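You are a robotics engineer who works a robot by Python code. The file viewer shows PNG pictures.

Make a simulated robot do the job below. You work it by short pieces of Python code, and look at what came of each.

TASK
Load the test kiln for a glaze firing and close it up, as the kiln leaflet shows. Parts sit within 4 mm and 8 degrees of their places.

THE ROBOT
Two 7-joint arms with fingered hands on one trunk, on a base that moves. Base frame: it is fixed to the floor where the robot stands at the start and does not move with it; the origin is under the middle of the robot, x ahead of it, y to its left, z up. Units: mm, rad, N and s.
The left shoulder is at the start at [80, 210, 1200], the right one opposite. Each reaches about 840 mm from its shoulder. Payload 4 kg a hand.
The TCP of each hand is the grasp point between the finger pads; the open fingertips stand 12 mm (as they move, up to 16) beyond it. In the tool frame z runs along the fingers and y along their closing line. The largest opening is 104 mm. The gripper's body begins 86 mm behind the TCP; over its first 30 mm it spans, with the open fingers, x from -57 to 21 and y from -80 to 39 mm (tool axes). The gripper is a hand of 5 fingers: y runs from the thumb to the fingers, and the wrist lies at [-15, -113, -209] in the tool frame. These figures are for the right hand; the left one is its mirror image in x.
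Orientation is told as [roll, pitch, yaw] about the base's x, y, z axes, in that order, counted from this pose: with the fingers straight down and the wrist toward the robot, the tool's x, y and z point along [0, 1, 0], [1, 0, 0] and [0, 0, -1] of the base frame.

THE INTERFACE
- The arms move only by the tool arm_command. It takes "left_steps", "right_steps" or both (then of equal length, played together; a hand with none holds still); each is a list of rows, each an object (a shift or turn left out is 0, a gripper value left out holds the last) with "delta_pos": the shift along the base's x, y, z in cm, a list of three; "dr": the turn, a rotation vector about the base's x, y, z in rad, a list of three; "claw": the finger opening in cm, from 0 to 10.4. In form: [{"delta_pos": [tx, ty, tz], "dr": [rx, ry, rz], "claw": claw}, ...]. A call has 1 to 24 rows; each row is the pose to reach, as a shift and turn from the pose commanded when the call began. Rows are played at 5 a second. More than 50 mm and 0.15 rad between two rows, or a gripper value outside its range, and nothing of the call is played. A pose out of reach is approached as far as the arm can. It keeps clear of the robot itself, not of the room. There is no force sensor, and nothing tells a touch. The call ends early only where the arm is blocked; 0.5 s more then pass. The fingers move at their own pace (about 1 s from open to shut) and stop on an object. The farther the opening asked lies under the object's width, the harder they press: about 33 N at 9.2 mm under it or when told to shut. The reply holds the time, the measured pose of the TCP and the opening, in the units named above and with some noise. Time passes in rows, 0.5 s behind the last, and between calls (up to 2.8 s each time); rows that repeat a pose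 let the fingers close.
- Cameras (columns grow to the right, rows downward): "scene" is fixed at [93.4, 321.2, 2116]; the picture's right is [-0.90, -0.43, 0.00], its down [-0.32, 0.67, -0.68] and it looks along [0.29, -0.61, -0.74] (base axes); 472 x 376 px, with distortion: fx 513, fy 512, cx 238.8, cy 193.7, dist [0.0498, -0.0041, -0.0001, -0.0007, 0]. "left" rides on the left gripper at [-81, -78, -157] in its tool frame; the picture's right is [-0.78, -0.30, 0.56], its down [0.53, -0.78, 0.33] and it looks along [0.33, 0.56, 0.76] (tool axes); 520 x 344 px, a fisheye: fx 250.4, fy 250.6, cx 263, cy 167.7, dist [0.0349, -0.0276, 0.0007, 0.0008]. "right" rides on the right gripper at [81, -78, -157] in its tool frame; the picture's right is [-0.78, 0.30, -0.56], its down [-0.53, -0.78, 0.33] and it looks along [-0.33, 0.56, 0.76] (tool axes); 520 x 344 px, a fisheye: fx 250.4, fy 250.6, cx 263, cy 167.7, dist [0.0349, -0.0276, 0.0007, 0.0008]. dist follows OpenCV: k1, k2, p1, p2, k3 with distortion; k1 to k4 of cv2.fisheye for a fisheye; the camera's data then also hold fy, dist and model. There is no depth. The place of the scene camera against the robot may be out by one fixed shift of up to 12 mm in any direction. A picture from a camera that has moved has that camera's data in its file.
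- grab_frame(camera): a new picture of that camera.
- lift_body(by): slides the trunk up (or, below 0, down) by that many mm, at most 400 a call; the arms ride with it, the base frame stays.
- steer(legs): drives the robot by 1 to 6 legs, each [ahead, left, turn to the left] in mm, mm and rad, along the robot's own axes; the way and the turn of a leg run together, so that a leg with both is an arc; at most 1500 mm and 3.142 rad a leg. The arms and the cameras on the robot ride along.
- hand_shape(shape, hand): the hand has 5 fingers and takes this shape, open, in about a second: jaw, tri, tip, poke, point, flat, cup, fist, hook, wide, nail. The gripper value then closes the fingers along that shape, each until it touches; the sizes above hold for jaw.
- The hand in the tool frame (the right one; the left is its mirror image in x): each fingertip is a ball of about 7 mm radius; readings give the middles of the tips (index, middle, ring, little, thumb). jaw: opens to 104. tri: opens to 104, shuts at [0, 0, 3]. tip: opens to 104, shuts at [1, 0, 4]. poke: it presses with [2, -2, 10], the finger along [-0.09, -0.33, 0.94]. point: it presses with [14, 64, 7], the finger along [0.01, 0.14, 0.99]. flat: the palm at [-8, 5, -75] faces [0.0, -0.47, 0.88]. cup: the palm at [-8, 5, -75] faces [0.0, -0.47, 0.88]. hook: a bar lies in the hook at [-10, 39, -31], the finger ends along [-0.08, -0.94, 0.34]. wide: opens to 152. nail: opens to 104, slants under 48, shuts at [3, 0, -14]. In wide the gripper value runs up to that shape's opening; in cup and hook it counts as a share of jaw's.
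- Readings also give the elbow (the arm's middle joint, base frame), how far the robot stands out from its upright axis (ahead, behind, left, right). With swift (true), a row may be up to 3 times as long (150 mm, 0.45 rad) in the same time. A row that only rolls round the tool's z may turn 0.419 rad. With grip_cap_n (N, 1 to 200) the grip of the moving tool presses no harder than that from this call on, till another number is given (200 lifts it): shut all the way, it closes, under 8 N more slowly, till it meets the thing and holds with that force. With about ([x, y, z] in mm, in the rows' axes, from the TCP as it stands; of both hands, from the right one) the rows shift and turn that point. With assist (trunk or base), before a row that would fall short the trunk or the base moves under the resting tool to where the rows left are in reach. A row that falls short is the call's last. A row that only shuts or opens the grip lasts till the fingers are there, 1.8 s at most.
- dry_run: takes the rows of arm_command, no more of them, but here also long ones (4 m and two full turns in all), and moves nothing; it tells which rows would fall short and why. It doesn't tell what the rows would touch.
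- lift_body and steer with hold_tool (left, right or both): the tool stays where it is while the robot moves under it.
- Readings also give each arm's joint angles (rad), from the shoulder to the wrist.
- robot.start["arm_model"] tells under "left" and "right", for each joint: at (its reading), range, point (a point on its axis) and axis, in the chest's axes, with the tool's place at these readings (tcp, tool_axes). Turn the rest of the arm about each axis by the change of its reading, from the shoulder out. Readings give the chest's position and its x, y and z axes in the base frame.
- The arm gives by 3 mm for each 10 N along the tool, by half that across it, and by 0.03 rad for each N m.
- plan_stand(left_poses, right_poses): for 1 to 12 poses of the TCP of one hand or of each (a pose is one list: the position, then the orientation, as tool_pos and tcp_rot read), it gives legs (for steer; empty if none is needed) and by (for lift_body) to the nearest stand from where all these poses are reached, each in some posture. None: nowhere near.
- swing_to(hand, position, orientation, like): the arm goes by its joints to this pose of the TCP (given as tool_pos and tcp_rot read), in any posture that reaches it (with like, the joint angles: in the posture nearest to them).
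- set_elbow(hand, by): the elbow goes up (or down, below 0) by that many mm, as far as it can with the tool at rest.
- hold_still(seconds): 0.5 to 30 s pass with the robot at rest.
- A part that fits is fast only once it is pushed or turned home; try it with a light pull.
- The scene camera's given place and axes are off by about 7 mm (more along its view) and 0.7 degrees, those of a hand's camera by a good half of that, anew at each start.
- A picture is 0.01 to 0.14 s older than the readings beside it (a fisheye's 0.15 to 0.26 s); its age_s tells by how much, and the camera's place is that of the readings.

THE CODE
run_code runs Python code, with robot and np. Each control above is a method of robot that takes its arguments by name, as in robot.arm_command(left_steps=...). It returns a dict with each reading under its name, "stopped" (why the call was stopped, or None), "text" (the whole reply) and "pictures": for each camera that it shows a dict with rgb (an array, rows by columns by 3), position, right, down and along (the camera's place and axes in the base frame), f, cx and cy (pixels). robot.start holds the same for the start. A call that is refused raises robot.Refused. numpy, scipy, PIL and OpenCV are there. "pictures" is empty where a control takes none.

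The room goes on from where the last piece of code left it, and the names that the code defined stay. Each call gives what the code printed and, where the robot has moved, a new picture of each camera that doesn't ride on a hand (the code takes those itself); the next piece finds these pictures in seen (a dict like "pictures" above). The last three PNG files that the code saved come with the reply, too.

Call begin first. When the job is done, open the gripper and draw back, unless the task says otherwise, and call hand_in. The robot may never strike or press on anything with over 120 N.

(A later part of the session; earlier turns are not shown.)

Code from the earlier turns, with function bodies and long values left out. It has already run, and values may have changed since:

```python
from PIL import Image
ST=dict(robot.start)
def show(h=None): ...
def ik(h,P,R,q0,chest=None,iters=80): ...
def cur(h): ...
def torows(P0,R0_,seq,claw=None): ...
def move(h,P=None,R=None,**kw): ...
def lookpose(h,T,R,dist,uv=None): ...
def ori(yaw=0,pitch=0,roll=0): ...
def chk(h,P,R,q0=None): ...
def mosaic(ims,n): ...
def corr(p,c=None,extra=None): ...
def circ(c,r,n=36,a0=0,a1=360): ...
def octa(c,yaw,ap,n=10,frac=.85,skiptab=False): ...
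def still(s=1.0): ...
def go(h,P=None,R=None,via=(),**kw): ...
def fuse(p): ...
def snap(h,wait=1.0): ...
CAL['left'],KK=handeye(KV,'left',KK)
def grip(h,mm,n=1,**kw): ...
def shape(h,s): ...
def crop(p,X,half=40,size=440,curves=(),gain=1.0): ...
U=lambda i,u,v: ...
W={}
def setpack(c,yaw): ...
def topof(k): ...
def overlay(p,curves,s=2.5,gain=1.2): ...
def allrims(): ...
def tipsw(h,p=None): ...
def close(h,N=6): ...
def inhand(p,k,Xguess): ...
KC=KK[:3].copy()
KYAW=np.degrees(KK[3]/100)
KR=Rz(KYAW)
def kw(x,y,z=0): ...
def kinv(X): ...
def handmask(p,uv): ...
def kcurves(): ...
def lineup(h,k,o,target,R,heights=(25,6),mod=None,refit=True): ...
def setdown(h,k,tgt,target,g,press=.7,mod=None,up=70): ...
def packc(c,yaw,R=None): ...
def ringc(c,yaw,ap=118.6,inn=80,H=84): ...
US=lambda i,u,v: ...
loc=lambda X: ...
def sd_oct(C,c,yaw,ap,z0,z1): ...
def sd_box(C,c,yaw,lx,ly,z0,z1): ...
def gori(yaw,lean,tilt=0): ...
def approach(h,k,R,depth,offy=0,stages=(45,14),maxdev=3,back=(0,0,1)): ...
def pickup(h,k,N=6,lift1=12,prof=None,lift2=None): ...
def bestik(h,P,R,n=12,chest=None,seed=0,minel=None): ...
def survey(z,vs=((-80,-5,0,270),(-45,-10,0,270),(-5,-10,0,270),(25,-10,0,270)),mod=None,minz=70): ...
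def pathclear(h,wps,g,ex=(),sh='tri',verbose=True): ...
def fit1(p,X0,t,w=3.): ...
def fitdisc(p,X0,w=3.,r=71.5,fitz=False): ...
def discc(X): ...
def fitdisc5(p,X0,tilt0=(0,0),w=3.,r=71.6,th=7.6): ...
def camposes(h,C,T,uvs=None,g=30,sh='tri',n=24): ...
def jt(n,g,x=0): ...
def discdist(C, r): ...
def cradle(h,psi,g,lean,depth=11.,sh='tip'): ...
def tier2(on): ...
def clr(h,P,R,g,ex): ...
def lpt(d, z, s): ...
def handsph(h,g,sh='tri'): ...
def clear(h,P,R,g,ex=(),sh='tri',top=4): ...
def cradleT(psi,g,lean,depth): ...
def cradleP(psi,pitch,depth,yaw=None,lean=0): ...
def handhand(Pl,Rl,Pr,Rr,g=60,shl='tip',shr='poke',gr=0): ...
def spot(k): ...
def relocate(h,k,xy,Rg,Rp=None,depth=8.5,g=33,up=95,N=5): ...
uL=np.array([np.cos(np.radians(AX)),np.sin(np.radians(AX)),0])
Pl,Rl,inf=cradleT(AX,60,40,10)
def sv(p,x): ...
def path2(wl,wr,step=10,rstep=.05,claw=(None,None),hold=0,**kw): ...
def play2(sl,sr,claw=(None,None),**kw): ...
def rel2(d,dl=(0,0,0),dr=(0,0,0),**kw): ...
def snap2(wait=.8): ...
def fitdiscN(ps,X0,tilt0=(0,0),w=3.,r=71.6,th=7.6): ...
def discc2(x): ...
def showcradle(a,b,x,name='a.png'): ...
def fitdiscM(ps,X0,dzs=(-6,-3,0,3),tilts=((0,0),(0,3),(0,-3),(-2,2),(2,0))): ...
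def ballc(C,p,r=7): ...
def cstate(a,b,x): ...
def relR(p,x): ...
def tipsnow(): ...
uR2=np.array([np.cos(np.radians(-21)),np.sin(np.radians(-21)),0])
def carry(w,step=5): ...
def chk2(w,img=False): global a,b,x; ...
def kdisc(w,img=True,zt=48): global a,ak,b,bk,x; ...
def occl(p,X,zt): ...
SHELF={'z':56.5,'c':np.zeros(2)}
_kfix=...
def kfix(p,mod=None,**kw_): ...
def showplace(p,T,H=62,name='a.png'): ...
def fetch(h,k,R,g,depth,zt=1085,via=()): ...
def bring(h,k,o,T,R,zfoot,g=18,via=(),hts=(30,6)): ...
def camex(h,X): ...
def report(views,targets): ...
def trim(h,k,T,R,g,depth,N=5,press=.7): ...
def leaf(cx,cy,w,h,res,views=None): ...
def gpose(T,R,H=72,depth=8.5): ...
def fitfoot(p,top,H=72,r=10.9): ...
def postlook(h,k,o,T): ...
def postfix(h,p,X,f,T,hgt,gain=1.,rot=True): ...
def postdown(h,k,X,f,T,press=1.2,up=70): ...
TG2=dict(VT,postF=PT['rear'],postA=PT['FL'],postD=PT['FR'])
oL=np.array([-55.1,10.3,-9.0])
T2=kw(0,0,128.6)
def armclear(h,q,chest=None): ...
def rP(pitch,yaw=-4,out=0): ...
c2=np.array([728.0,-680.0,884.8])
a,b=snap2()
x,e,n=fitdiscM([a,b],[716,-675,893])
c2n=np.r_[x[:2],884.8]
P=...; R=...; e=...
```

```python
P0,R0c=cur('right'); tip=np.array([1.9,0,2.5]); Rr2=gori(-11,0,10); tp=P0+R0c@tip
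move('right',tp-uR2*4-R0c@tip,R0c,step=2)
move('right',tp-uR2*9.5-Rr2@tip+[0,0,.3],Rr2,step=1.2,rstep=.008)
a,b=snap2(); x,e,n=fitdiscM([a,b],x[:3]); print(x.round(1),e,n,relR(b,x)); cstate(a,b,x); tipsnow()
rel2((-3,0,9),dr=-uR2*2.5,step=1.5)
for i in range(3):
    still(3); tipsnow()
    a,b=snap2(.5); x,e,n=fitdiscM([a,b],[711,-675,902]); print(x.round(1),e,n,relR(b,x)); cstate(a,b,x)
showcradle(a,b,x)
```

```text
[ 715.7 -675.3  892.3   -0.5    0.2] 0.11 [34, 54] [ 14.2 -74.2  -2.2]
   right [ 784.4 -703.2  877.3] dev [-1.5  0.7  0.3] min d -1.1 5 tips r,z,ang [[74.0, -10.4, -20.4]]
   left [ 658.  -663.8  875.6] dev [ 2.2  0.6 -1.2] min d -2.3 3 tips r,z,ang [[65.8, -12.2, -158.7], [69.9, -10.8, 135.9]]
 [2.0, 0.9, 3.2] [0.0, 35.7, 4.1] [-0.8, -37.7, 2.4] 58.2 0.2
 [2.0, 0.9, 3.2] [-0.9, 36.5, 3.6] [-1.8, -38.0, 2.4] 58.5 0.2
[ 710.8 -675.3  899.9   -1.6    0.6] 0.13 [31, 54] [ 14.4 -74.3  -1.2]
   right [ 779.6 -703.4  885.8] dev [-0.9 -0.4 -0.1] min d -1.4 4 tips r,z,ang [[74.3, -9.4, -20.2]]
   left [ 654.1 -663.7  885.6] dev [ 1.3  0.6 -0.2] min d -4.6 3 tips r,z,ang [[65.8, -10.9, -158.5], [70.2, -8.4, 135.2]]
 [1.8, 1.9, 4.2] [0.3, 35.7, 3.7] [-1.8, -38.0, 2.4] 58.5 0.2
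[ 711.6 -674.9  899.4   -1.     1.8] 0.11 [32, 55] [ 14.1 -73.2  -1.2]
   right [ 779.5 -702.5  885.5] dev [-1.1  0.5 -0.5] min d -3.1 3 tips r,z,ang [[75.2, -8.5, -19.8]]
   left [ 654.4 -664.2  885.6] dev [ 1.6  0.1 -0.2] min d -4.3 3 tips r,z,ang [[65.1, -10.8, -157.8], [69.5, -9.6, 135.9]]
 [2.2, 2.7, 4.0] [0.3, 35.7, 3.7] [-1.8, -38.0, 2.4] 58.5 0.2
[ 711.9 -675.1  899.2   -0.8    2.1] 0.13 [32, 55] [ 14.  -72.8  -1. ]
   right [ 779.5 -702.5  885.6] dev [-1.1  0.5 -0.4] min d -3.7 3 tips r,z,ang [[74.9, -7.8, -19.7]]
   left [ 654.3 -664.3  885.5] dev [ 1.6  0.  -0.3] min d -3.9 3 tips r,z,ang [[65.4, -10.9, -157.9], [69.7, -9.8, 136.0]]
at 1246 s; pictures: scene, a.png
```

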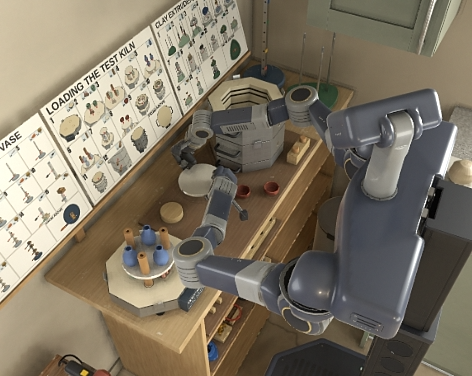

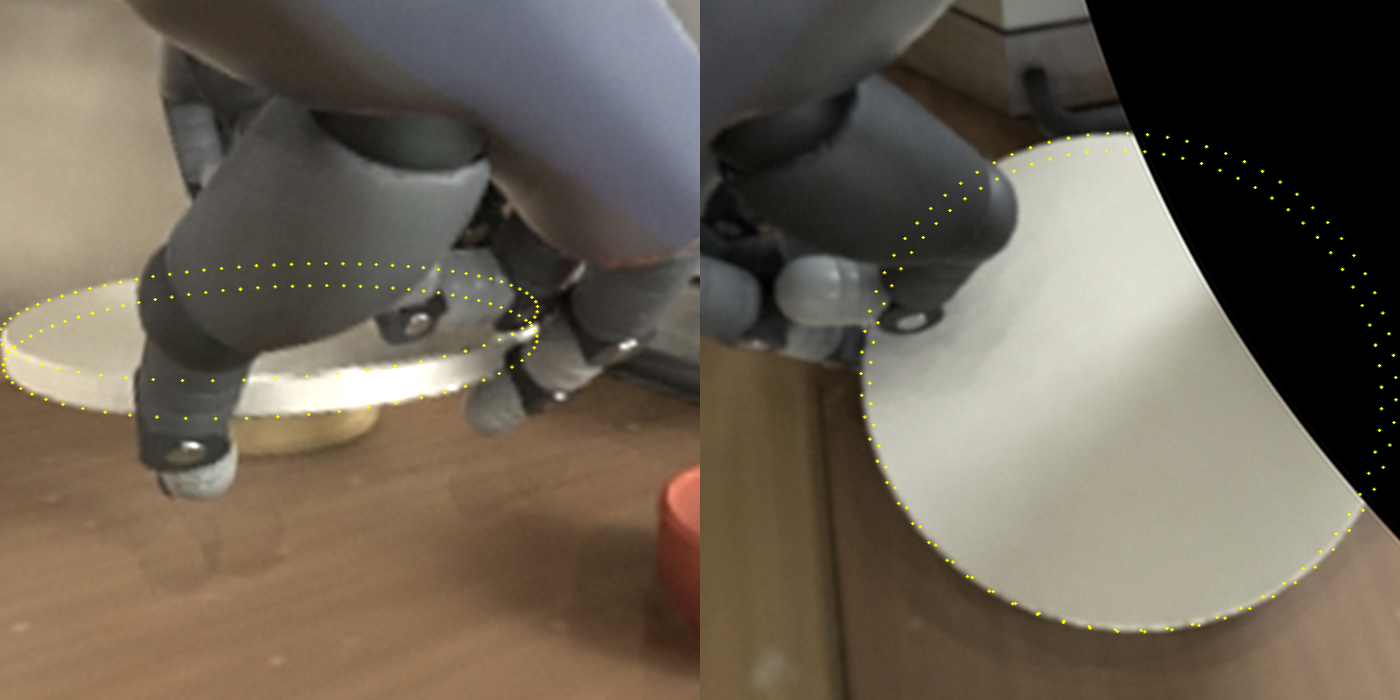

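```python
still(3)
rel2((0,0,0),dr=-uR2*3,step=1)
rel2((0,0,-5),step=2)
rel2((0,0,-4),dr=-uR2*1.6+[0,0,-.7],step=1.2)
a,b=snap2(); x,e,n=fitdiscM([a,b],[709,-675,893]); print(x.round(1),e,n,relR(b,x)); cstate(a,b,x); tipsnow()
rel2((0,0,9),step=2)
for i in range(3):
    still(3); tipsnow()
    a,b=snap2(.5); x,e,n=fitdiscM([a,b],[709,-675,902]); print(x.round(1),e,n,relR(b,x)); cstate(a,b,x)
showcradle(a,b,x)
```

```text
[ 708.6 -675.5  893.8   -0.3    0.6] 0.12 [33, 54] [ 13.9 -72.7  -3.4]
   right [ 775.7 -702.7  878. ] dev [-0.6 -1.4  1.7] min d -2.5 5 tips r,z,ang [[73.5, -11.9, -20.3]]
   left [ 653.7 -664.6  877.5] dev [ 0.9 -0.2  0.7] min d -4.2 4 tips r,z,ang [[64.1, -12.9, -158.1], [68.0, -11.5, 134.7]]
 [1.9, 2.1, 4.3] [-1.4, 35.2, 4.0] [-1.8, -38.0, 2.4] 58.6 0.2
 [1.8, 3.3, 4.3] [-0.1, 35.1, 4.1] [-2.1, -35.3, 2.7] 57.6 0.2
[ 709.3 -675.8  901.4   -0.5    1.6] 0.11 [33, 54] [ 13.2 -71.9  -2.8]
   right [ 775.7 -702.2  886.3] dev [-0.6 -0.9  1. ] min d -3.9 5 tips r,z,ang [[74.1, -10.3, -19.7]]
   left [ 653.7 -664.7  885.1] dev [ 0.9 -0.4 -0.7] min d -3.3 4 tips r,z,ang [[63.3, -13.3, -157.9], [67.0, -12.7, 136.7]]
 [1.8, 3.3, 4.3] [-0.1, 35.1, 4.1] [-2.1, -35.3, 2.7] 56.8 0.2
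[ 709.1 -675.7  901.5   -0.6    1.6] 0.12 [33, 54] [ 13.2 -72.1  -2.9]
   right [ 775.7 -702.2  886.2] dev [-0.6 -0.9  0.9] min d -3.6 5 tips r,z,ang [[74.3, -10.5, -19.7]]
   left [ 653.7 -664.7  885.1] dev [ 0.9 -0.4 -0.7] min d -3.4 4 tips r,z,ang [[63.1, -13.4, -157.8], [66.8, -12.8, 136.6]]
 [1.8, 3.3, 4.3] [-0.1, 35.1, 4.1] [-2.1, -35.3, 2.7] 56.8 0.2
[ 709.3 -675.8  901.5   -0.6    1.7] 0.11 [33, 54] [ 13.2 -71.8  -2.9]
   right [ 775.7 -702.2  886.3] dev [-0.6 -0.9  1. ] min d -3.9 5 tips r,z,ang [[74.1, -10.3, -19.7]]
   left [ 653.7 -664.7  885.1] dev [ 0.9 -0.4 -0.7] min d -3.2 4 tips r,z,ang [[63.3, -13.5, -158.0], [67.0, -12.8, 136.6]]
at 1265 s; pictures: scene, a.png
```

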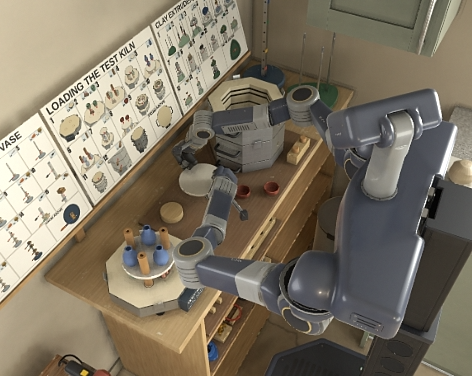

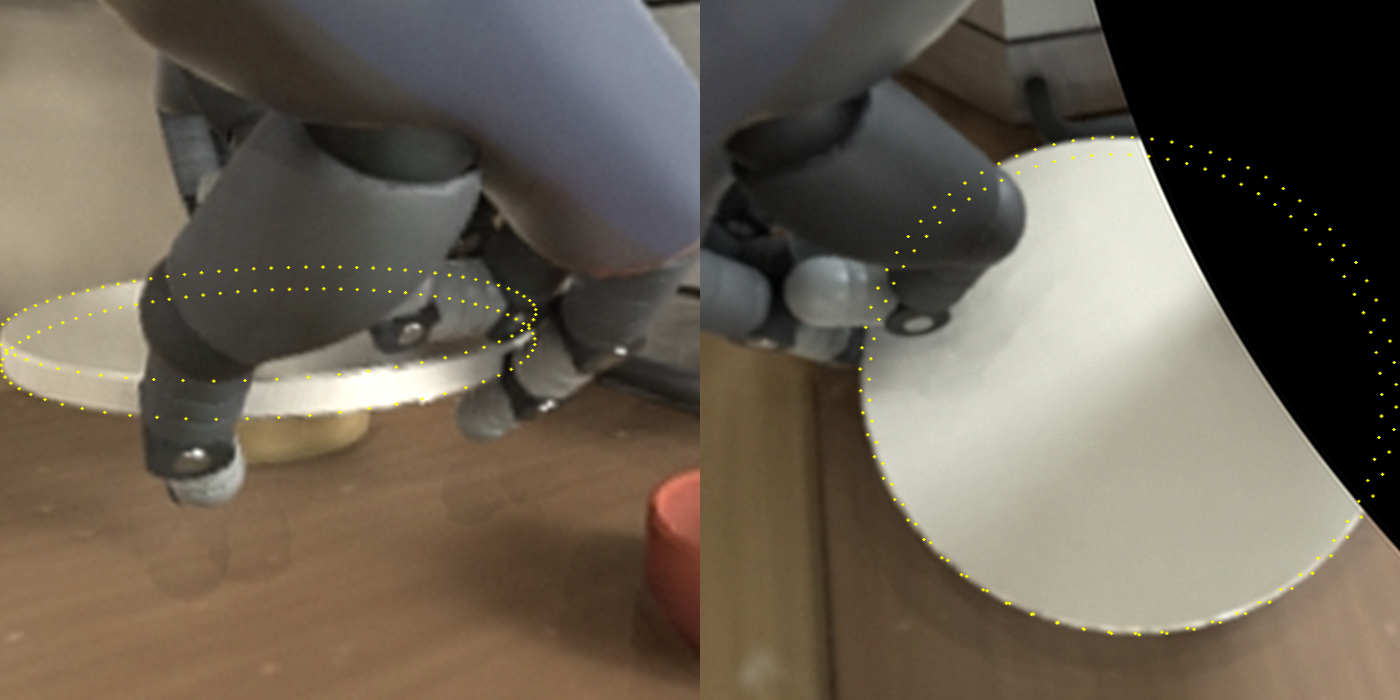

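```python
rel2((0,0,0),dr=[0,0,3.3],step=1.2)
a,b=snap2(); x,e,n=fitdiscM([a,b],x[:3]+[0,0,1.7]); print(x.round(1),e,n,relR(b,x)); cstate(a,b,x); tipsnow(); z0=relR(b,x)[2]
cb=x[:3]-[0,0,8]; oL=cur('left')[0]-cb; oR=cur('right')[0]-cb; print(oL,oR); Rr2=cur('right')[1]
wps=[cb+[-25,22,10],np.array([660,-560,935.]),np.array([645,-500,1010.]),np.array([650,-470,1084.]),np.r_[T2[0],T2[1],1084],T2+[0,0,8],T2]
pathclear('left',[(w+oL,Rl) for w in wps],56,('shelf2',),'tip'); pathclear('right',[(w+oR,Rr2) for w in wps],0,('shelf2',),'poke')
prev=cb
for w in wps:
    for s in (.5,1):
        p=prev+(w-prev)*s; print(p.round(),clear('left',p+oL,Rl,56,('shelf2',),'tip',2),clear('right',p+oR,Rr2,0,('shelf2',),'poke',2))
    prev=w
t_=robot.dry_run(left_steps=torows(*cur('left'),[(w+oL,Rl) for w in wps]),right_steps=torows(*cur('right'),[(w+oR,Rr2) for w in wps]))['text']; print(t_[:100]); assert t_.startswith('every')
carry(wps[0]); chk2(wps[0]); assert abs(relR(b,x)[2]-z0)<2.2
carry(wps[1],6); chk2(wps[1],True)
```

```text
[ 710.  -675.5  902.8   -0.9    0.5] 0.11 [34, 54] [ 13.2 -72.1  -1.3]
   right [ 776.9 -702.   889. ] dev [ 0.6 -0.7  0.4] min d -3.6 4 tips r,z,ang [[74.3, -10.3, -19.6]]
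   left [ 653.9 -664.7  885.1] dev [ 1.1 -0.4 -0.7] min d -3.0 4 tips r,z,ang [[64.1, -13.7, -158.1], [67.5, -12.9, 137.2]]
 [1.8, 3.3, 4.3] [-0.1, 35.1, 4.1] [-2.1, -35.3, 2.7] 56.9 0.2
[-57.16  11.15  -8.97] [ 66.33 -25.79  -6.18]
hand (9.2, 'postA', array([ 607., -293., 1047.])) arm (28, 'parts', array([ 640., -653.,  891.])) jmargin 0.54 q [ 1.1   1.42 -1.52  1.9   1.73 -0.79 -1.3 ]
hand (8.2, 'postF', array([ 730., -330., 1050.])) arm (20, 'leaflet', array([ 764., -690.,  894.])) jmargin 0.35 q [-0.22  1.71 -1.72  0.71  1.34 -1.38  1.15]
[ 697. -665.  900.] [(18.9, 'board'), (19.6, 'bowl1')] [(21.5, 'board'), (30.0, 'handles')]
[ 685. -654.  905.] [(17.8, 'bowl1'), (23.9, 'board')] [(26.5, 'board'), (37.9, 'handles')]
[ 672. -607.  920.] [(39.0, 'board'), (47.8, 'bowl1')] [(41.6, 'board'), (46.6, 'ledge')]
[ 660. -560.  935.] [(54.1, 'board'), (78.2, 'kiln')] [(44.8, 'ledge'), (56.7, 'board')]
[ 652. -530.  972.] [(69.4, 'kiln'), (79.3, 'tab')] [(33.6, 'ledge'), (63.9, 'leaflet')]
[ 645. -500. 1010.] [(79.7, 'kiln'), (80.3, 'tab')] [(43.4, 'ledge'), (44.2, 'leaflet')]
[ 648. -485. 1047.] [(76.2, 'postD'), (92.2, 'shelf1')] [(48.7, 'ledge'), (49.6, 'leaflet')]
[ 650. -470. 1084.] [(70.3, 'postD'), (105.6, 'vase3')] [(55.7, 'leaflet'), (57.2, 'ledge')]
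[ 657. -387. 1084.] [(23.4, 'postD'), (41.2, 'vase1')] [(54.5, 'leaflet'), (55.8, 'ledge')]
[ 664. -304. 1084.] [(23.0, 'postA'), (28.8, 'postD')] [(23.7, 'postF'), (45.5, 'vase3')]
[ 664. -304. 1070.] [(12.7, 'postA'), (21.3, 'postD')] [(12.8, 'postF'), (36.9, 'vase3')]
[ 664. -304. 1056.] [(9.2, 'postA'), (15.6, 'vase1')] [(8.2, 'postF'), (31.5, 'vase3')]
[ 664. -304. 1052.] [(9.2, 'postA'), (14.8, 'vase1')] [(8.1, 'postF'), (30.8, 'vase3')]
[ 664. -304. 1048.] [(9.2, 'postA'), (14.7, 'vase1')] [(8.2, 'postF'), (30.5, 'vase3')]
every row is in reach
left fingertips at the last pose, as now bent (base frame): [[604.0, -329.0, 1
[ 683.5 -654.1  913.5   -0.8    0.1] 0.13 [33, 54] [ 13.  -72.4  -1.7]
   right [ 750.7 -680.4  899.2] dev [-0.6 -1.1  0.6] min d -3.1 5 tips r,z,ang [[74.3, -11.3, -19.5]]
   left [ 628.1 -642.5  896.1] dev [ 0.3 -0.2  0.3] min d -3.2 4 tips r,z,ang [[63.6, -12.9, -158.5], [67.7, -12.3, 136.5]]
 [1.8, 3.3, 4.3] [-0.2, 35.3, 4.1] [-2.1, -35.3, 2.7] 56.6 0.2
[ 658.7 -559.   943.6   -0.2    0.9] 0.1 [13, 54] [ 13.6 -72.2  -1.6]
   right [ 725.6 -585.9  929.5] dev [-0.7 -0.1  0.6] min d -3.7 4 tips r,z,ang [[74.5, -10.0, -20.1]]
   left [ 603.4 -548.4  926.4] dev [0.6 0.4 0.3] min d -3.2 4 tips r,z,ang [[65.2, -13.6, -157.0], [68.2, -13.5, 134.6]]
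 [1.8, 3.3, 4.3] [-1.2, 36.4, 3.5] [-2.1, -38.6, 3.0] 59.7 0.2
at 1274 s; pictures: scene, a.png
```

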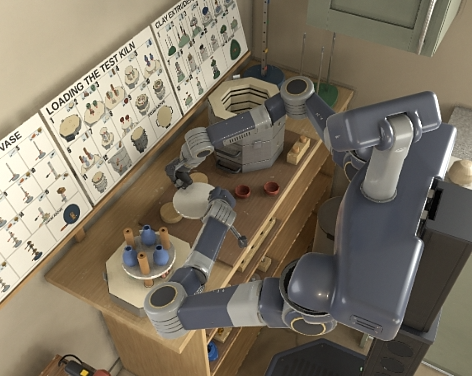

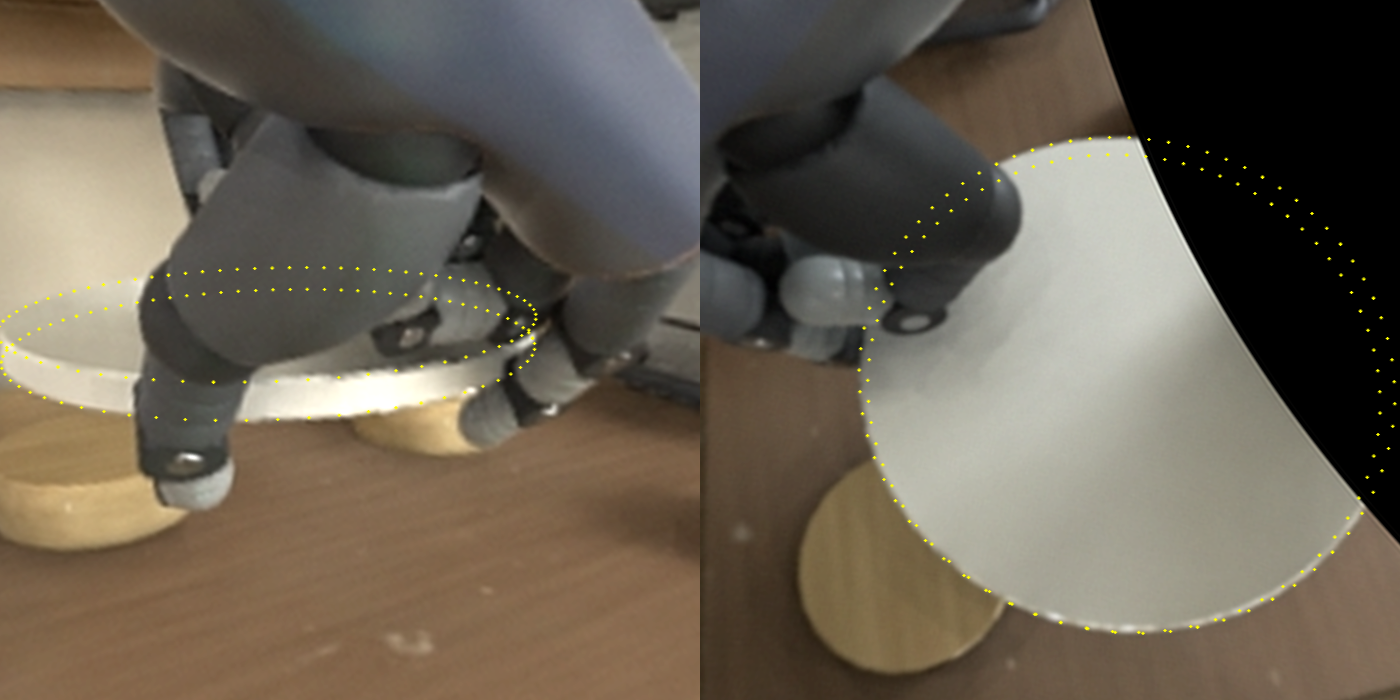

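```python
for w in (wps[2],wps[3],(wps[3]+wps[4])/2,wps[4]):
    carry(w,6); chk2(w); assert abs(relR(b,x)[2]-z0)<2.2
def kfixB(p,zt):
    X,N=octa(KC,np.radians(KYAW),KK[6],skiptab=True); ok=~occl(p,X,56.5)&~occl(p,X,zt)
    Xs,Ns=circ(kw(*SHELF['c'],56.5),71.6,60); far=(Ns*(Xs-p['position'])).sum(1)>0; Xs=Xs-np.where(far,0,7.6)[:,None]*np.array([0,0,1.]); ok2=~occl(p,Xs,zt)&~far
    mod=[(X[ok],N[ok],'down')]+([(Xs[ok2],Ns[ok2],'down')] if ok2.sum()>2 else [])
    return _kfix(p,mod,verbose=True)
def kdisc2(w,img=True,zt=128.6):
    global a,b,x,ak,bk
    a,b=snap2(); ak,bk=kfixB(a,w[2]-KC[2]+8),kfixB(b,w[2]-KC[2]+8)
    x,e,n=fitdiscM([ak,bk],np.array(w)+[0,0,8],dzs=(-4,-2,0,2)); off=x[:3]-kw(0,0,zt+8)
    x0=fitdiscN([a,b],x[:3],x[3:])[0]
    print('off',off.round(1),'tilt',x[3:].round(1),e,n,'unfixed off',(x0[:3]-kw(0,0,zt+8)).round(1),relR(bk,x)); cstate(ak,bk,x); tipsnow()
    for h,p,ii in (('left',ak,(0,4)),('right',bk,(0,))):
        for t in tipsw(h,p)[list(ii)]:
            print('    ',h,sorted((round(float(np.hypot(*(t-W[k][0])[:2]))-18,1),k) for k in TG2)[:2])
    rims=np.vstack([circ(topof(k),10.5,20)[0] for k in TG2])
    if img: Image.fromarray(np.hstack([crop(corr(ak),x[:3]+uL*30+[0,0,-35],105,700,[discc2(x),rims],1.2),crop(corr(bk),x[:3]+[0,0,-20],130,700,[discc2(x),octa(KC,np.radians(KYAW),KK[6])[0]],1.2)])).save('a.png')
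    return off
off=kdisc2(wps[4])
```

```text
[ 644.2 -498.3 1017.8   -0.1    0.6] 0.12 [13, 52] [ 13.6 -72.2  -1.1]
   right [ 711.2 -525.3 1004.2] dev [-0.1  0.5  0.3] min d -3.8 4 tips r,z,ang [[74.6, -9.7, -20.1]]
   left [ 587.5 -487.2 1000.6] dev [-0.3  1.7 -0.4] min d -2.4 4 tips r,z,ang [[66.3, -13.3, -158.0], [69.6, -13.3, 135.1]]
 [1.8, 3.3, 4.3] [-1.2, 36.4, 3.5] [-2.1, -38.6, 3.0] 60.0 0.2
[ 649.4 -468.6 1092.3    0.6    0.8] 0.11 [22, 49] [ 13.6 -72.   -1.4]
   right [ 716.2 -495.4 1078.5] dev [-0.1  0.4  0.7] min d -4.1 4 tips r,z,ang [[74.4, -9.4, -20.2]]
   left [ 594.  -456.7 1074.6] dev [ 1.2  2.1 -0.4] min d -1.9 4 tips r,z,ang [[65.0, -13.6, -157.9], [68.4, -14.4, 133.8]]
 [1.8, 3.3, 4.3] [-1.2, 36.4, 3.5] [-1.5, -38.5, 3.3] 60.2 0.2
[ 655.9 -384.8 1092.2   -0.7    1.5] 0.13 [33, 49] [ 13.5 -72.2  -1.1]
   right [ 722.9 -411.7 1078.7] dev [-0.5  1.3  0.9] min d -4.1 4 tips r,z,ang [[74.7, -8.8, -19.9]]
   left [ 599.7 -374.4 1075.2] dev [-0.2  1.6  0.2] min d -3.0 4 tips r,z,ang [[64.8, -14.2, -156.2], [67.5, -12.6, 136.1]]
 [1.8, 3.3, 4.3] [0.0, 36.8, 4.4] [-1.4, -36.9, 2.5] 60.0 0.2
[ 662.2 -300.7 1092.9    0.4    1.6] 0.1 [33, 50] [ 13.9 -72.7  -2.7]
   right [ 729.3 -328.2 1077.7] dev [-1.1  2.  -0.1] min d -3.3 4 tips r,z,ang [[75.2, -9.8, -20.5]]
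   left [ 608.7 -291.1 1075.7] dev [1.7 2.2 0.7] min d -3.9 5 tips r,z,ang [[62.8, -13.8, -154.3], [64.8, -13.8, 135.1]]
 [1.8, 3.3, 4.3] [0.0, 36.8, 4.4] [-1.4, -36.9, 2.5] 58.5 0.2
  kfix (array([-1.41,  0.29, -0.32]), 61, 0.14)
  kfix (array([0.38, 0.35, 0.38]), 23, 0.06)
off [-1.5  4.  36.6] tilt [0.1 2.1] 0.14 [35, 50] unfixed off [-1.8  3.6 36.7] [ 13.9 -72.4  -2.1]
   right [ 729.6 -327.8 1078.1] dev [-0.9  2.4  0.3] min d -3.9 4 tips r,z,ang [[75.1, -8.8, -20.4]]
   left [ 607.4 -290.8 1075.4] dev [0.4 2.4 0.4] min d -2.9 5 tips r,z,ang [[64.2, -14.7, -155.0], [66.0, -14.0, 136.1]]
 [1.8, 3.3, 4.3] [0.0, 36.8, 4.4] [-1.4, -36.9, 2.5] 58.5 0.2
     left [(13.2, 'vase1'), (19.2, 'postD')]
     left [(9.4, 'postA'), (28.5, 'vase1')]
     right [(7.6, 'postF'), (33.2, 'vase3')]
at 1294 s; pictures: scene, a.png
```

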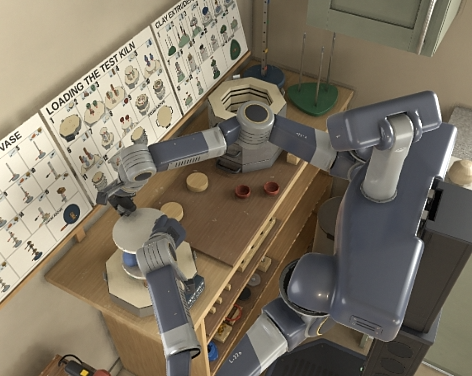

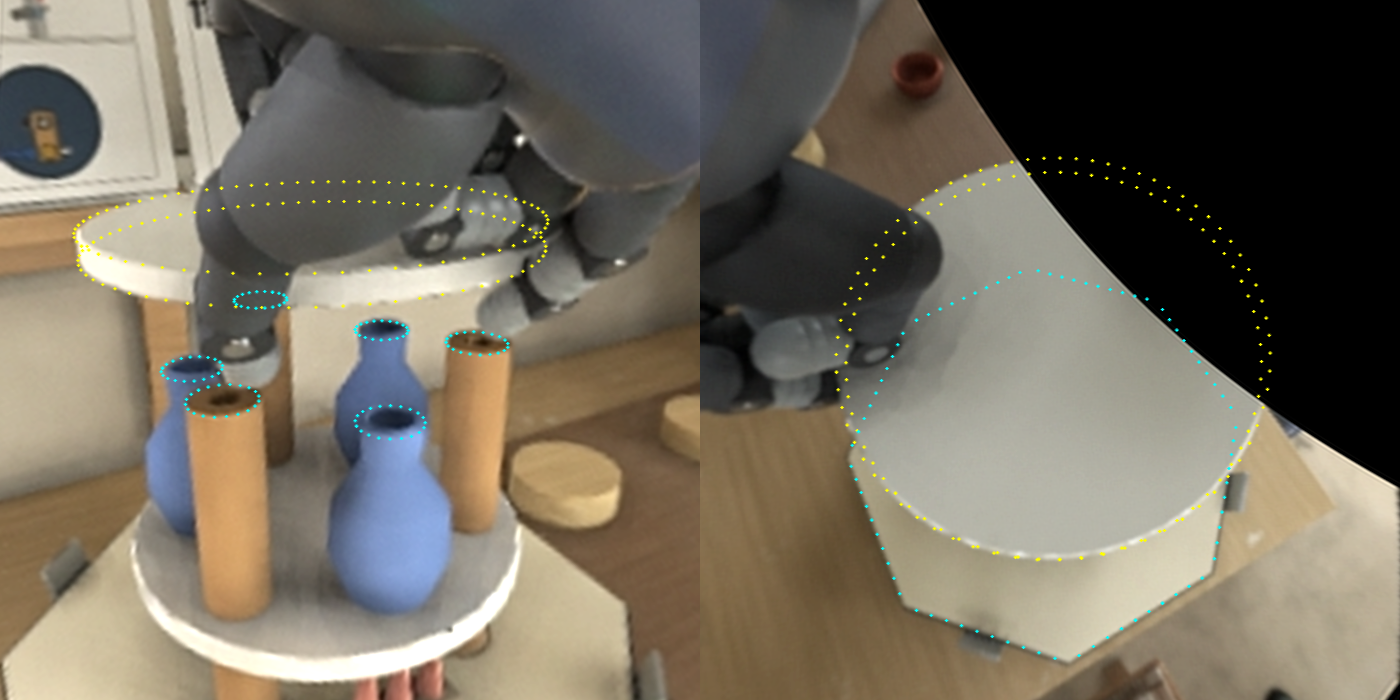

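```python
rel2((-off[0],-off[1],0),dl=[0,0,-1.7],dr=[0,0,1.7],step=1.5)
rel2((0,0,-(off[2]-16)),step=3)
off=kdisc2(T2+[0,0,16],False)
assert np.hypot(*off[:2])<2.5
rel2((-off[0]*.8,-off[1]*.8,0),step=1); rel2((0,0,-(off[2]-4.5)),step=2)
off=kdisc2(T2+[0,0,4.5])
```

```text
kfix (array([-0.26,  0.15, -0.08]), 60, 0.15)
  kfix (array([0.13, 0.02, 0.24]), 24, 0.06)
off [-0.3 -0.  15.4] tilt [-0.5  0.8] 0.13 [35, 50] unfixed off [-0.5 -0.1 15.4] [ 14.2 -72.2   0.1]
   right [ 730.8 -332.1 1059.2] dev [-1.1  2.1  0.3] min d -4.1 3 tips r,z,ang [[74.8, -8.4, -20.5]]
   left [ 608.8 -294.8 1052.4] dev [ 0.3  2.5 -0.3] min d -2.7 5 tips r,z,ang [[64.2, -15.5, -155.3], [66.4, -14.4, 136.0]]
 [1.8, 3.3, 4.3] [0.0, 36.8, 4.4] [-1.4, -36.9, 2.5] 59.1 0.2
     left [(16.0, 'postD'), (16.1, 'vase1')]
     left [(8.0, 'postA'), (24.4, 'vase1')]
     right [(11.8, 'postF'), (33.2, 'vase3')]
  kfix (array([-0.54, -0.05,  0.47]), 60, 0.16)
  kfix (array([0.02, 0.57, 0.34]), 26, 0.08)
off [-0.  -0.1  4.7] tilt [-0.6  1. ] 0.11 [35, 48] unfixed off [-0.1 -0.6  4.4] [ 13.9 -72.4   0.2]
   right [ 731.5 -332.  1048.5] dev [-0.7  2.3  0.5] min d -4.1 3 tips r,z,ang [[75.1, -8.2, -20.2]]
   left [ 609.1 -294.8 1042. ] dev [0.4 2.4 0.2] min d -2.8 5 tips r,z,ang [[64.1, -15.4, -155.3], [66.3, -14.2, 135.9]]
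 [1.8, 3.3, 4.3] [0.0, 36.8, 4.4] [-1.4, -36.9, 2.5] 59.2 0.2
     left [(15.7, 'postD'), (16.0, 'vase1')]
     left [(7.6, 'postA'), (24.3, 'vase1')]
     right [(12.0, 'postF'), (33.9, 'vase3')]
at 1300 s; pictures: scene, a.png
```

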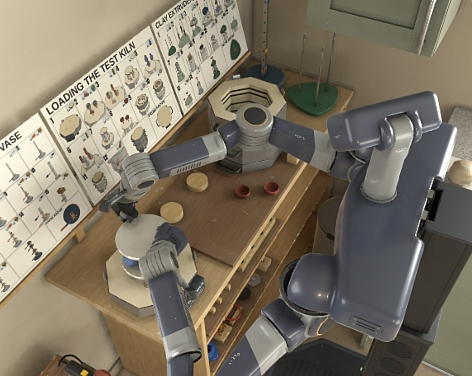

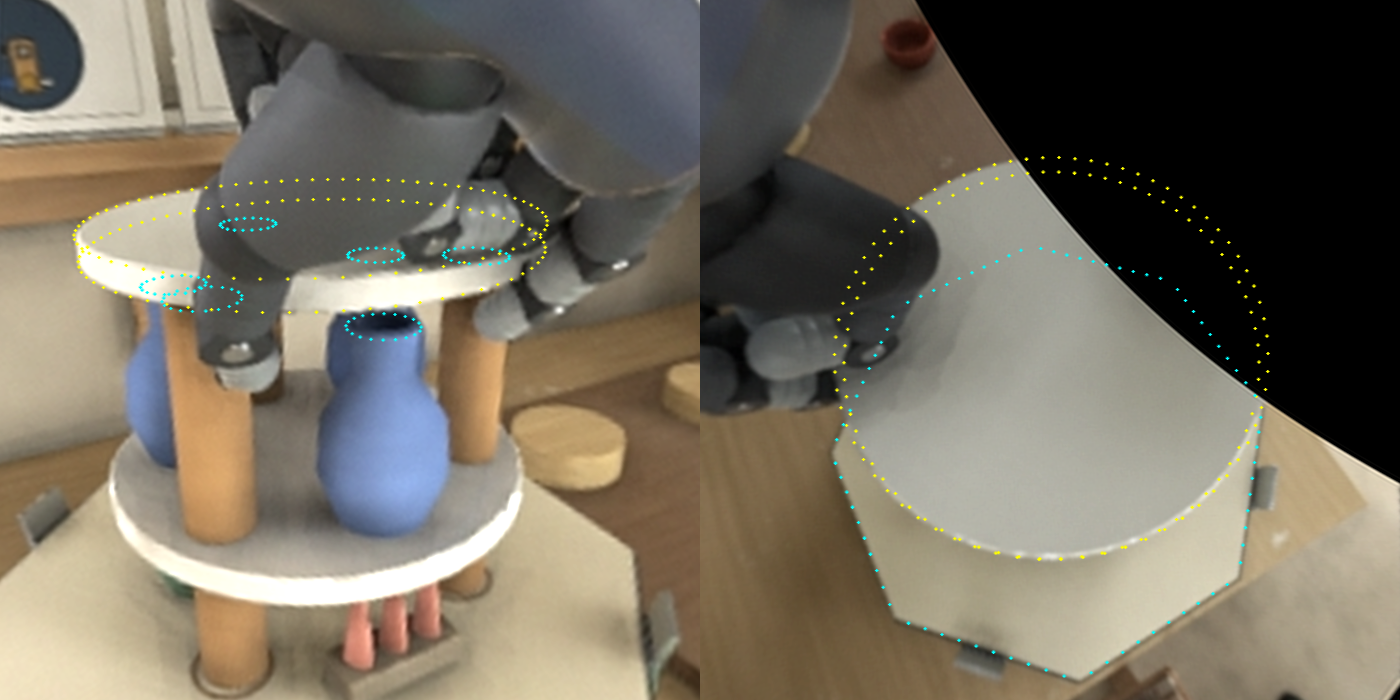

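```python
rel2((0,0,0),dl=[0,0,-6.3],dr=[0,0,-4.5],step=1)
off=kdisc2(T2,False)
assert abs(off[2])<1.6 and np.hypot(*off[:2])<2
rel2((0,0,-1),dl=uL*3,dr=uR2*5.5,step=.7)
off=kdisc2(T2)
```

```text
kfix (array([ 0.14,  0.03, -0.55]), 60, 0.08)
  kfix (array([ 0.48, -0.32,  0.36]), 26, 0.1)
off [-0.8 -0.8  1.6] tilt [-0.3  0.2] 0.13 [38, 50] unfixed off [-1.2 -0.6  1.8] [ 13.7 -73.1  -0.5]
   right [ 731.3 -332.5 1044.6] dev [-0.9  1.7  1.1] min d -2.9 4 tips r,z,ang [[75.4, -9.8, -20.1]]
   left [ 609.1 -296.7 1036. ] dev [0.4 0.5 0.5] min d -2.2 6 tips r,z,ang [[64.2, -17.2, -154.0], [65.1, -16.6, 136.5]]
 [1.8, 3.3, 4.3] [0.0, 36.8, 4.4] [-1.4, -36.9, 2.5] 59.3 0.2
     left [(14.7, 'postD'), (17.7, 'vase1')]
     left [(7.9, 'postA'), (22.5, 'vase1')]
     right [(12.4, 'postF'), (33.6, 'vase3')]
  kfix (array([-0.1 ,  0.17, -0.48]), 60, 0.15)
  kfix (array([-0.13, -0.04,  0.39]), 27, 0.07)
off [-1.6 -1.   1.9] tilt [-0.6  0.2] 0.13 [38, 49] unfixed off [-1.4 -1.1  1.9] [ 15.4 -78.8  -0.2]
   right [ 735.7 -335.6 1044.2] dev [-1.7  0.6  1.7] min d 2.6 3 tips r,z,ang [[78.0, -8.9, -20.6]]
   left [ 606.2 -296.5 1035.7] dev [0.5 0.3 1.1] min d -0.5 5 tips r,z,ang [[65.7, -17.3, -155.4], [67.0, -15.5, 135.8]]
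 [2.4, -0.1, 3.1] [0.6, 36.7, 3.8] [0.3, -38.3, 2.1] 60.8 0.2
     left [(17.4, 'postD'), (18.6, 'vase1')]
     left [(9.3, 'postA'), (24.1, 'vase1')]
     right [(14.8, 'postF'), (34.6, 'vase3')]
at 1306 s; pictures: scene, a.png
```

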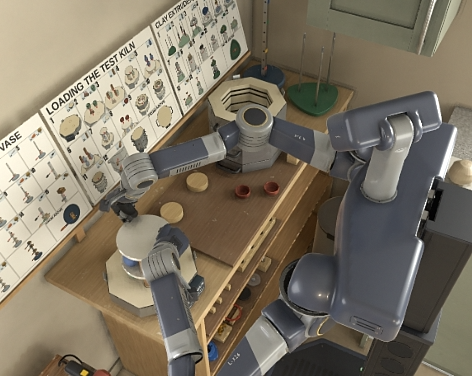

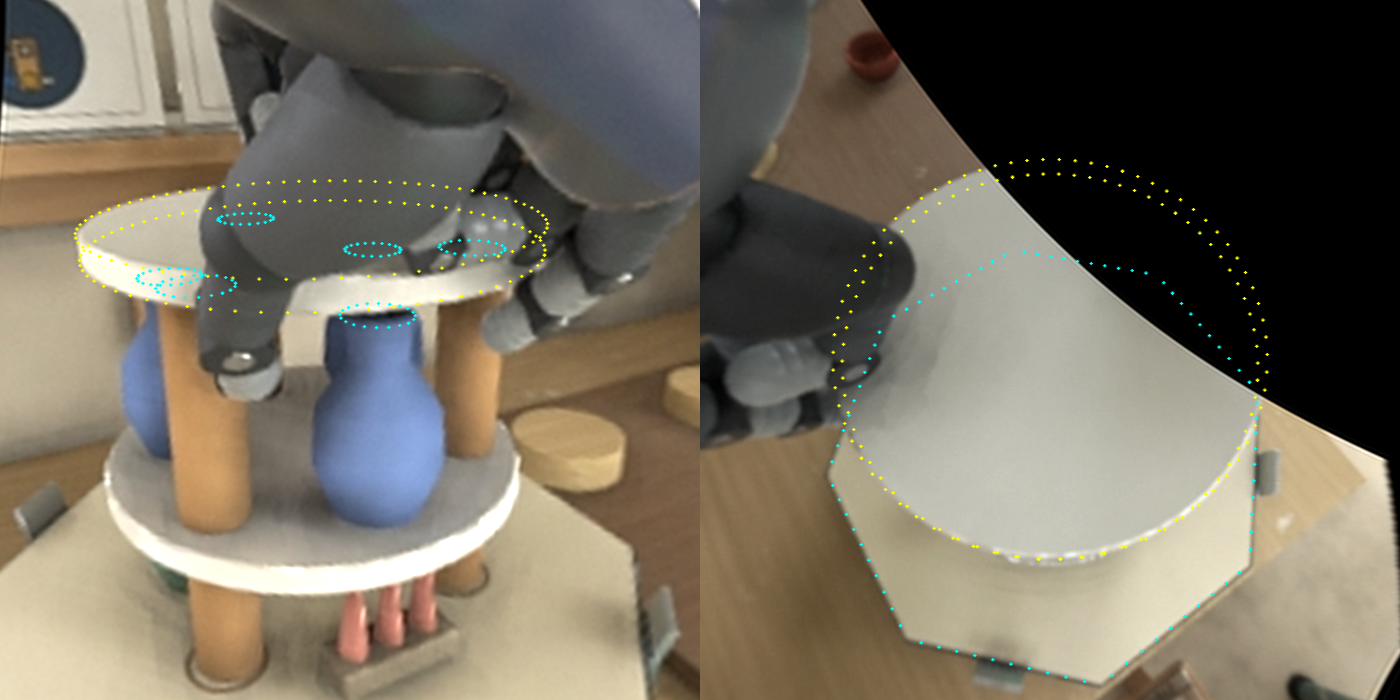

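```python
rel2((0,0,0),dl=uL*6,dr=uR2*5,step=1.5)
off=kdisc2(T2,False)
W['shelf2'][0]=np.r_[x[:2],T2[2]]
rel2((0,0,0),dl=uL*20+[0,0,2],dr=uR2*2,step=4)
rel2((0,0,0),dl=uL*15+[0,0,45],dr=[-1,-3,40],step=8)
print(clear('right',*cur('right'),0,(),'poke'),clear('left',*cur('left'),60,(),'tip'))
off=kdisc2(T2)
show('left');show('right')
```

```text
kfix (array([-0.48, -0.84,  0.19]), 61, 0.17)
  kfix (array([0.1 , 0.46, 0.57]), 27, 0.07)
off [-1.8 -1.1  1.7] tilt [-0.5  0.1] 0.12 [39, 52] unfixed off [-1.9 -1.5  1.2] [ 16.2 -83.4   0.4]
   right [ 739.9 -337.3 1043.9] dev [-2.1  0.7  1.4] min d 5.7 33 tips r,z,ang [[82.7, -9.1, -20.6]]
   left [ 600.5 -295.9 1035.8] dev [ 0.6 -0.1  1.3] min d 2.7 4 tips r,z,ang [[70.7, -16.8, -157.8], [71.5, -15.2, 138.6]]
 [2.4, -0.1, 3.1] [0.6, 36.7, 3.8] [0.3, -38.3, 2.1] 60.8 0.2
     left [(21.1, 'vase1'), (23.0, 'postD')]
     left [(15.0, 'postA'), (25.8, 'vase1')]
     right [(18.7, 'postF'), (38.5, 'vase3')]
[(20.6, 'shelf2'), (37.5, 'postF'), (41.7, 'leaflet'), (46.8, 'ledge')] [(31.4, 'shelf2'), (58.6, 'postA'), (60.4, 'vase1'), (65.5, 'postD')]
  kfix (array([ 0.26, -0.25, -0.19]), 63, 0.08)
  kfix (array([0.15, 0.26, 1.04]), 28, 0.06)
off [-1.6 -1.   2.1] tilt [-0.7  0.6] 0.14 [26, 54] unfixed off [-1.9 -1.3  1.5] [ 19.5 -78.   39.5]
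   right [ 740.9 -340.7 1083.7] dev [-2.   1.   1.2] min d 19.0 0 tips r,z,ang [[84.7, 30.9, -22.9]]
   left [ 565.9 -289.3 1082.6] dev [0.5 0.4 1.1] min d 30.2 23 tips r,z,ang [[102.5, 28.6, -168.4], [103.5, 30.6, 148.9]]
 [2.4, -0.1, 3.1] [0.6, 36.7, 3.8] [0.3, -38.3, 2.1] 60.8 0.2
     left [(44.7, 'vase1'), (57.8, 'postD')]
     left [(49.0, 'vase1'), (49.8, 'postA')]
     right [(21.9, 'postF'), (39.1, 'vase3')]
left [ 565.8 -289.4 1083.7] [  39.9   -0.1 -100. ] gap 60.8 q [ 1.2   1.5  -1.38  2.05  1.8  -0.88 -1.2 ] elb [ 281.4   77.  1195.2]
base [110.5, -420.8, -0.0] chest [114.0, -418.6, 1218.8] t 1312.8
right [ 740.9 -341.4 1082.3] [ -0.2  10.  -11.2] gap 0.2 q [-0.23  1.79 -1.71  0.63  1.4  -1.43  1.06] elb [ 480.9 -582.1 1285.5]
base [110.5, -420.8, -0.0] chest [114.0, -418.6, 1218.8] t 1312.8
at 1313 s; pictures: scene, a.png
```

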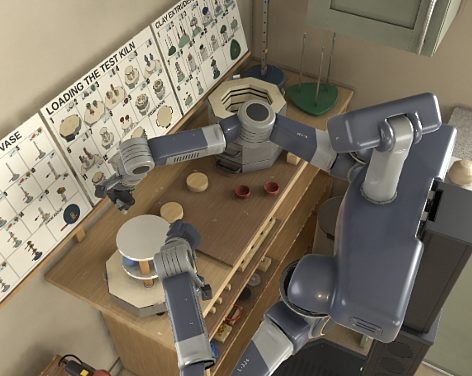

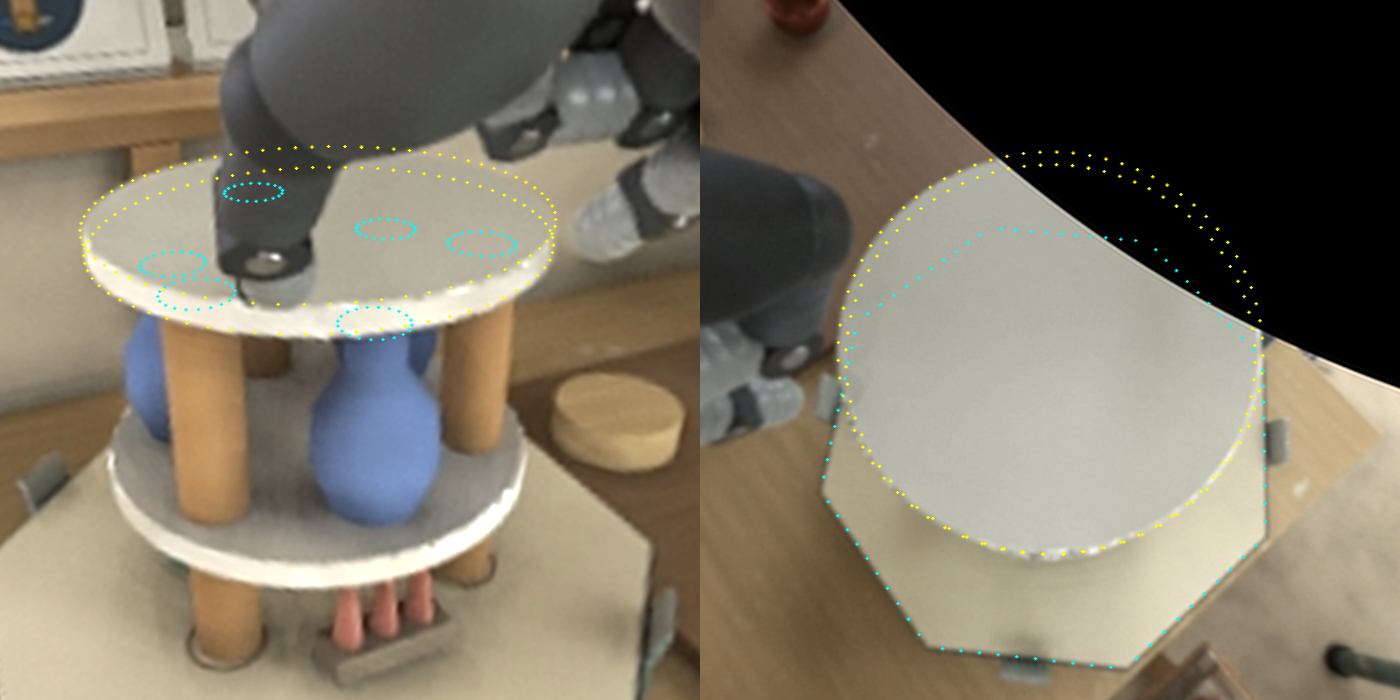

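```python
wp=[(np.array([720,-420,1110.]),Rr2),(np.array([600,-600,1070.]),ori(5)),(np.array([450,-740,1040.]),ori(10)),(np.array([430,-900,1030.]),ori(0))]
w1,w2=pathclear('right',wp,0,(),'poke'); assert w1[0]>15
go('right',*wp[-1],via=wp[:-1]); show('right')
go('left',np.array([560,-250,1140.]),ori(-70)); shape('left','tri'); grip('left',64)
SHELF={'z':137.,'c':np.array([-1.6,-1.1])}
def kfloor(p):
    X,N=octa(KC,np.radians(KYAW),KK[6],skiptab=True); ok=~occl(p,X,56.5)&~occl(p,X,137)
    return _kfix(p,[(X[ok],N[ok],'down')])
vs=[]
for v in ((-80,-5,0,280),(-45,-10,0,280),(-5,-10,0,280)):
    R=ori(*v[:3]); P=lookpose('left',kw(0,0,110),R,v[3]); P[2]=max(P[2],KC[2]+137+65); P[0]=min(P[0],720)
    w1,w2=pathclear('left',[(P,R)],64); assert w1[0]>25
    go('left',P,R); vs.append(kfloor(snap('left')))
print([v['fix'] for v in vs])
x,e,n=fitdiscM(vs,kw(-1.6,-1.1,137),dzs=(-1,1),tilts=((0,0),)); print((KR.T@(x[:3]-KC)).round(1),x[3:].round(1),e,n)
Image.fromarray(mosaic([crop(corr(p),kw(0,0,90),140,520,[discc2(x),discc2(np.r_[kw(0,0,56.5),0,0])],1.1) for p in vs],3)).save('a.png')
```

```text
hand (27.2, 'shelf2', array([ 738., -357., 1088.])) arm (63, 'counter', array([ 434., -864., 1032.])) jmargin 0.03 q [ 1.84  0.91 -0.87  1.91  1.23 -1.72 -0.31]
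right [ 427.3 -897.9 1031.5] [0.2 0.  0.2] gap 0.2 q [ 1.8   0.87 -0.79  1.92  1.19 -1.78 -0.32] elb [ 129.5 -841.4 1014.2]
base [110.5, -420.8, -0.0] chest [112.9, -420.2, 1220.1] t 1318.6
hand (67.0, 'shelf2', array([ 702., -259., 1133.])) arm (107, 'leaflet', array([ 720., -260., 1132.])) jmargin 0.44 q [ 0.53  1.68 -1.29  0.78  2.11 -1.51 -1.08]
hand (67.7, 'shelf2', array([ 717., -254., 1132.])) arm (118, 'leaflet', array([ 717., -254., 1132.])) jmargin 0.52 q [ 0.94  1.65 -1.33  1.39  1.88 -1.04 -0.37]
hand (67.8, 'shelf2', array([ 670., -216., 1129.])) arm (200, 'leaflet', array([ 689., -216., 1129.])) jmargin 0.09 q [ 1.1   2.08 -1.52  1.91  1.41 -0.88  0.98]
[(array([-0.  , -0.49,  0.15]), 34, 0.16), (array([-0.1 ,  0.64,  1.43]), 32, 0.14), (array([ 1.34,  0.36, -0.24]), 38, 0.11)]
[ -1.2  -1.6 137.7] [-0.2 -0.2] 0.26 [113, 120, 118]
at 1332 s; pictures: scene, a.png
```

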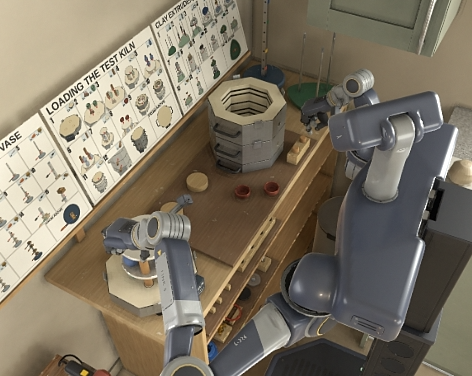

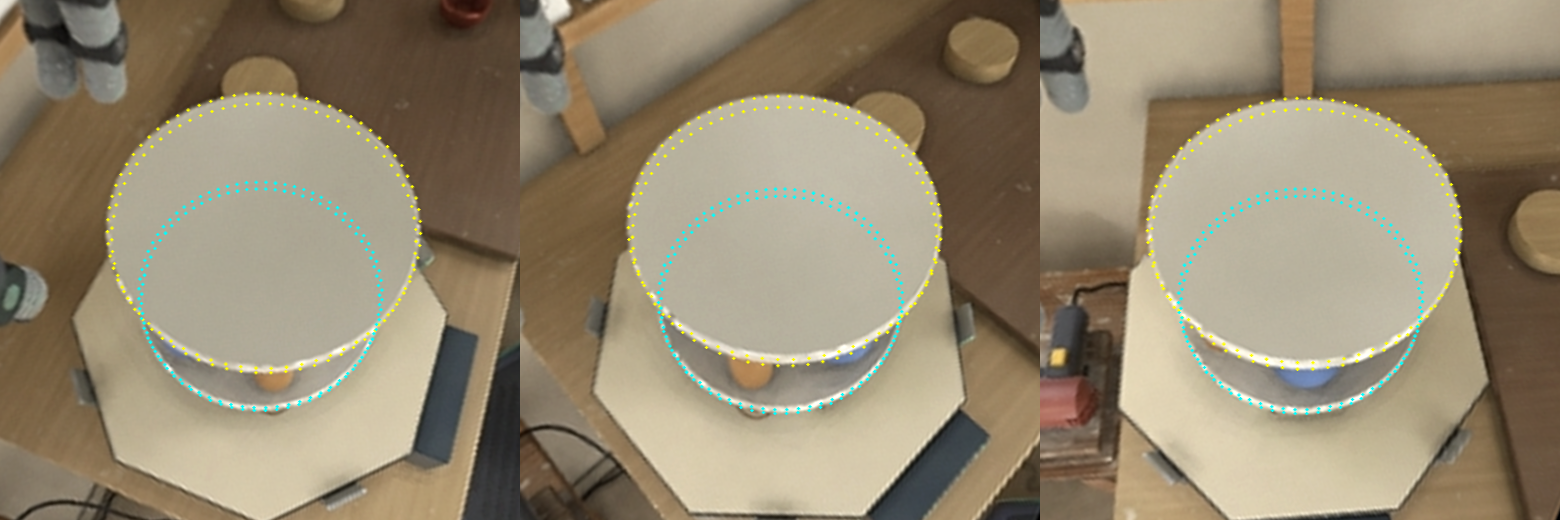

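```python
SHELF={'z':137.4,'c':np.array([-1.3,-1.4])}; W['shelf2'][0]=kw(-1.3,-1.4,129.4)
BT={'bowl1':kw(-.6,36-.7,137.2),'bowl2':kw(-.6,-36-.7,137.2)}
for k in BT:
    for yaw in (-90,-70,-50,-30,-15):
        R=ori(yaw); P=gpose(W[k][0],R,22,8); print(k,yaw,clear('left',P,R,63,(k,),'tri',3),[float(v) for v in chk('left',P,R,[-.38,1.66,-1.66,1.22,1.26,-1.01,.77])[1:4]],handhand(P+[0,0,60],R,*cur('right'),63,'tri','poke'))
W['x_b']=[BT['bowl1'],'bowl']
for yaw in (-60,-45,-30,-15,-4):
    R=ori(yaw); P=gpose(BT['bowl2'],R,22,8); print(yaw,clear('left',P,R,63,(),'tri',3),[float(v) for v in chk('left',P,R,[.69,1.6,-1.44,1.62,1.54,-1.05,.1])[1:4]])
del W['x_b']
```

```text
bowl1 -90 [(6.6, 'board'), (17.0, 'handles'), (38.0, 'bowl2')] [0.0, 0.0, 0.5] 183.6
bowl1 -70 [(6.6, 'board'), (16.8, 'handles'), (36.6, 'stack')] [0.1, 0.0, 0.73] 167.4
bowl1 -50 [(6.6, 'board'), (15.1, 'handles'), (36.8, 'stack')] [0.1, 0.0, 0.77] 136.1
bowl1 -30 [(6.6, 'board'), (14.7, 'handles'), (47.0, 'stack')] [0.0, 0.0, 0.73] 116.5
bowl1 -15 [(6.6, 'board'), (23.2, 'handles'), (41.6, 'bowl2')] [0.0, 0.0, 0.69] 93.7
bowl2 -90 [(6.6, 'board'), (48.6, 'bowl1'), (49.4, 'stack')] [0.0, 0.0, 0.62] 102.7
bowl2 -70 [(6.6, 'board'), (49.6, 'stack'), (49.9, 'bowl1')] [0.0, 0.0, 0.78] 94.2
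bowl2 -50 [(6.6, 'board'), (47.7, 'bowl1'), (49.4, 'stack')] [0.1, 0.0, 0.75] 66.5
bowl2 -30 [(6.6, 'board'), (43.8, 'bowl1'), (49.2, 'stack')] [0.0, 0.0, 0.73] 50.0
bowl2 -15 [(6.6, 'board'), (31.6, 'bowl1'), (52.8, 'stack')] [0.0, 0.0, 0.6] 36.5
-60 [(6.4, 'shelf2'), (12.5, 'x_b'), (29.5, 'vase1')] [0.0, 0.0, 0.57]
-45 [(6.4, 'shelf2'), (22.5, 'x_b'), (25.5, 'postD')] [0.0, 0.0, 0.53]
-30 [(6.4, 'shelf2'), (21.1, 'postD'), (26.6, 'vase3')] [0.0, 0.0, 0.46]
-15 [(6.4, 'shelf2'), (18.1, 'postD'), (26.3, 'vase3')] [0.0, 0.0, 0.4]
-4 [(6.4, 'shelf2'), (16.9, 'postD'), (23.9, 'postF')] [0.0, 0.0, 0.37]
at 1332 s; pictures: none, as the robot has not moved
```

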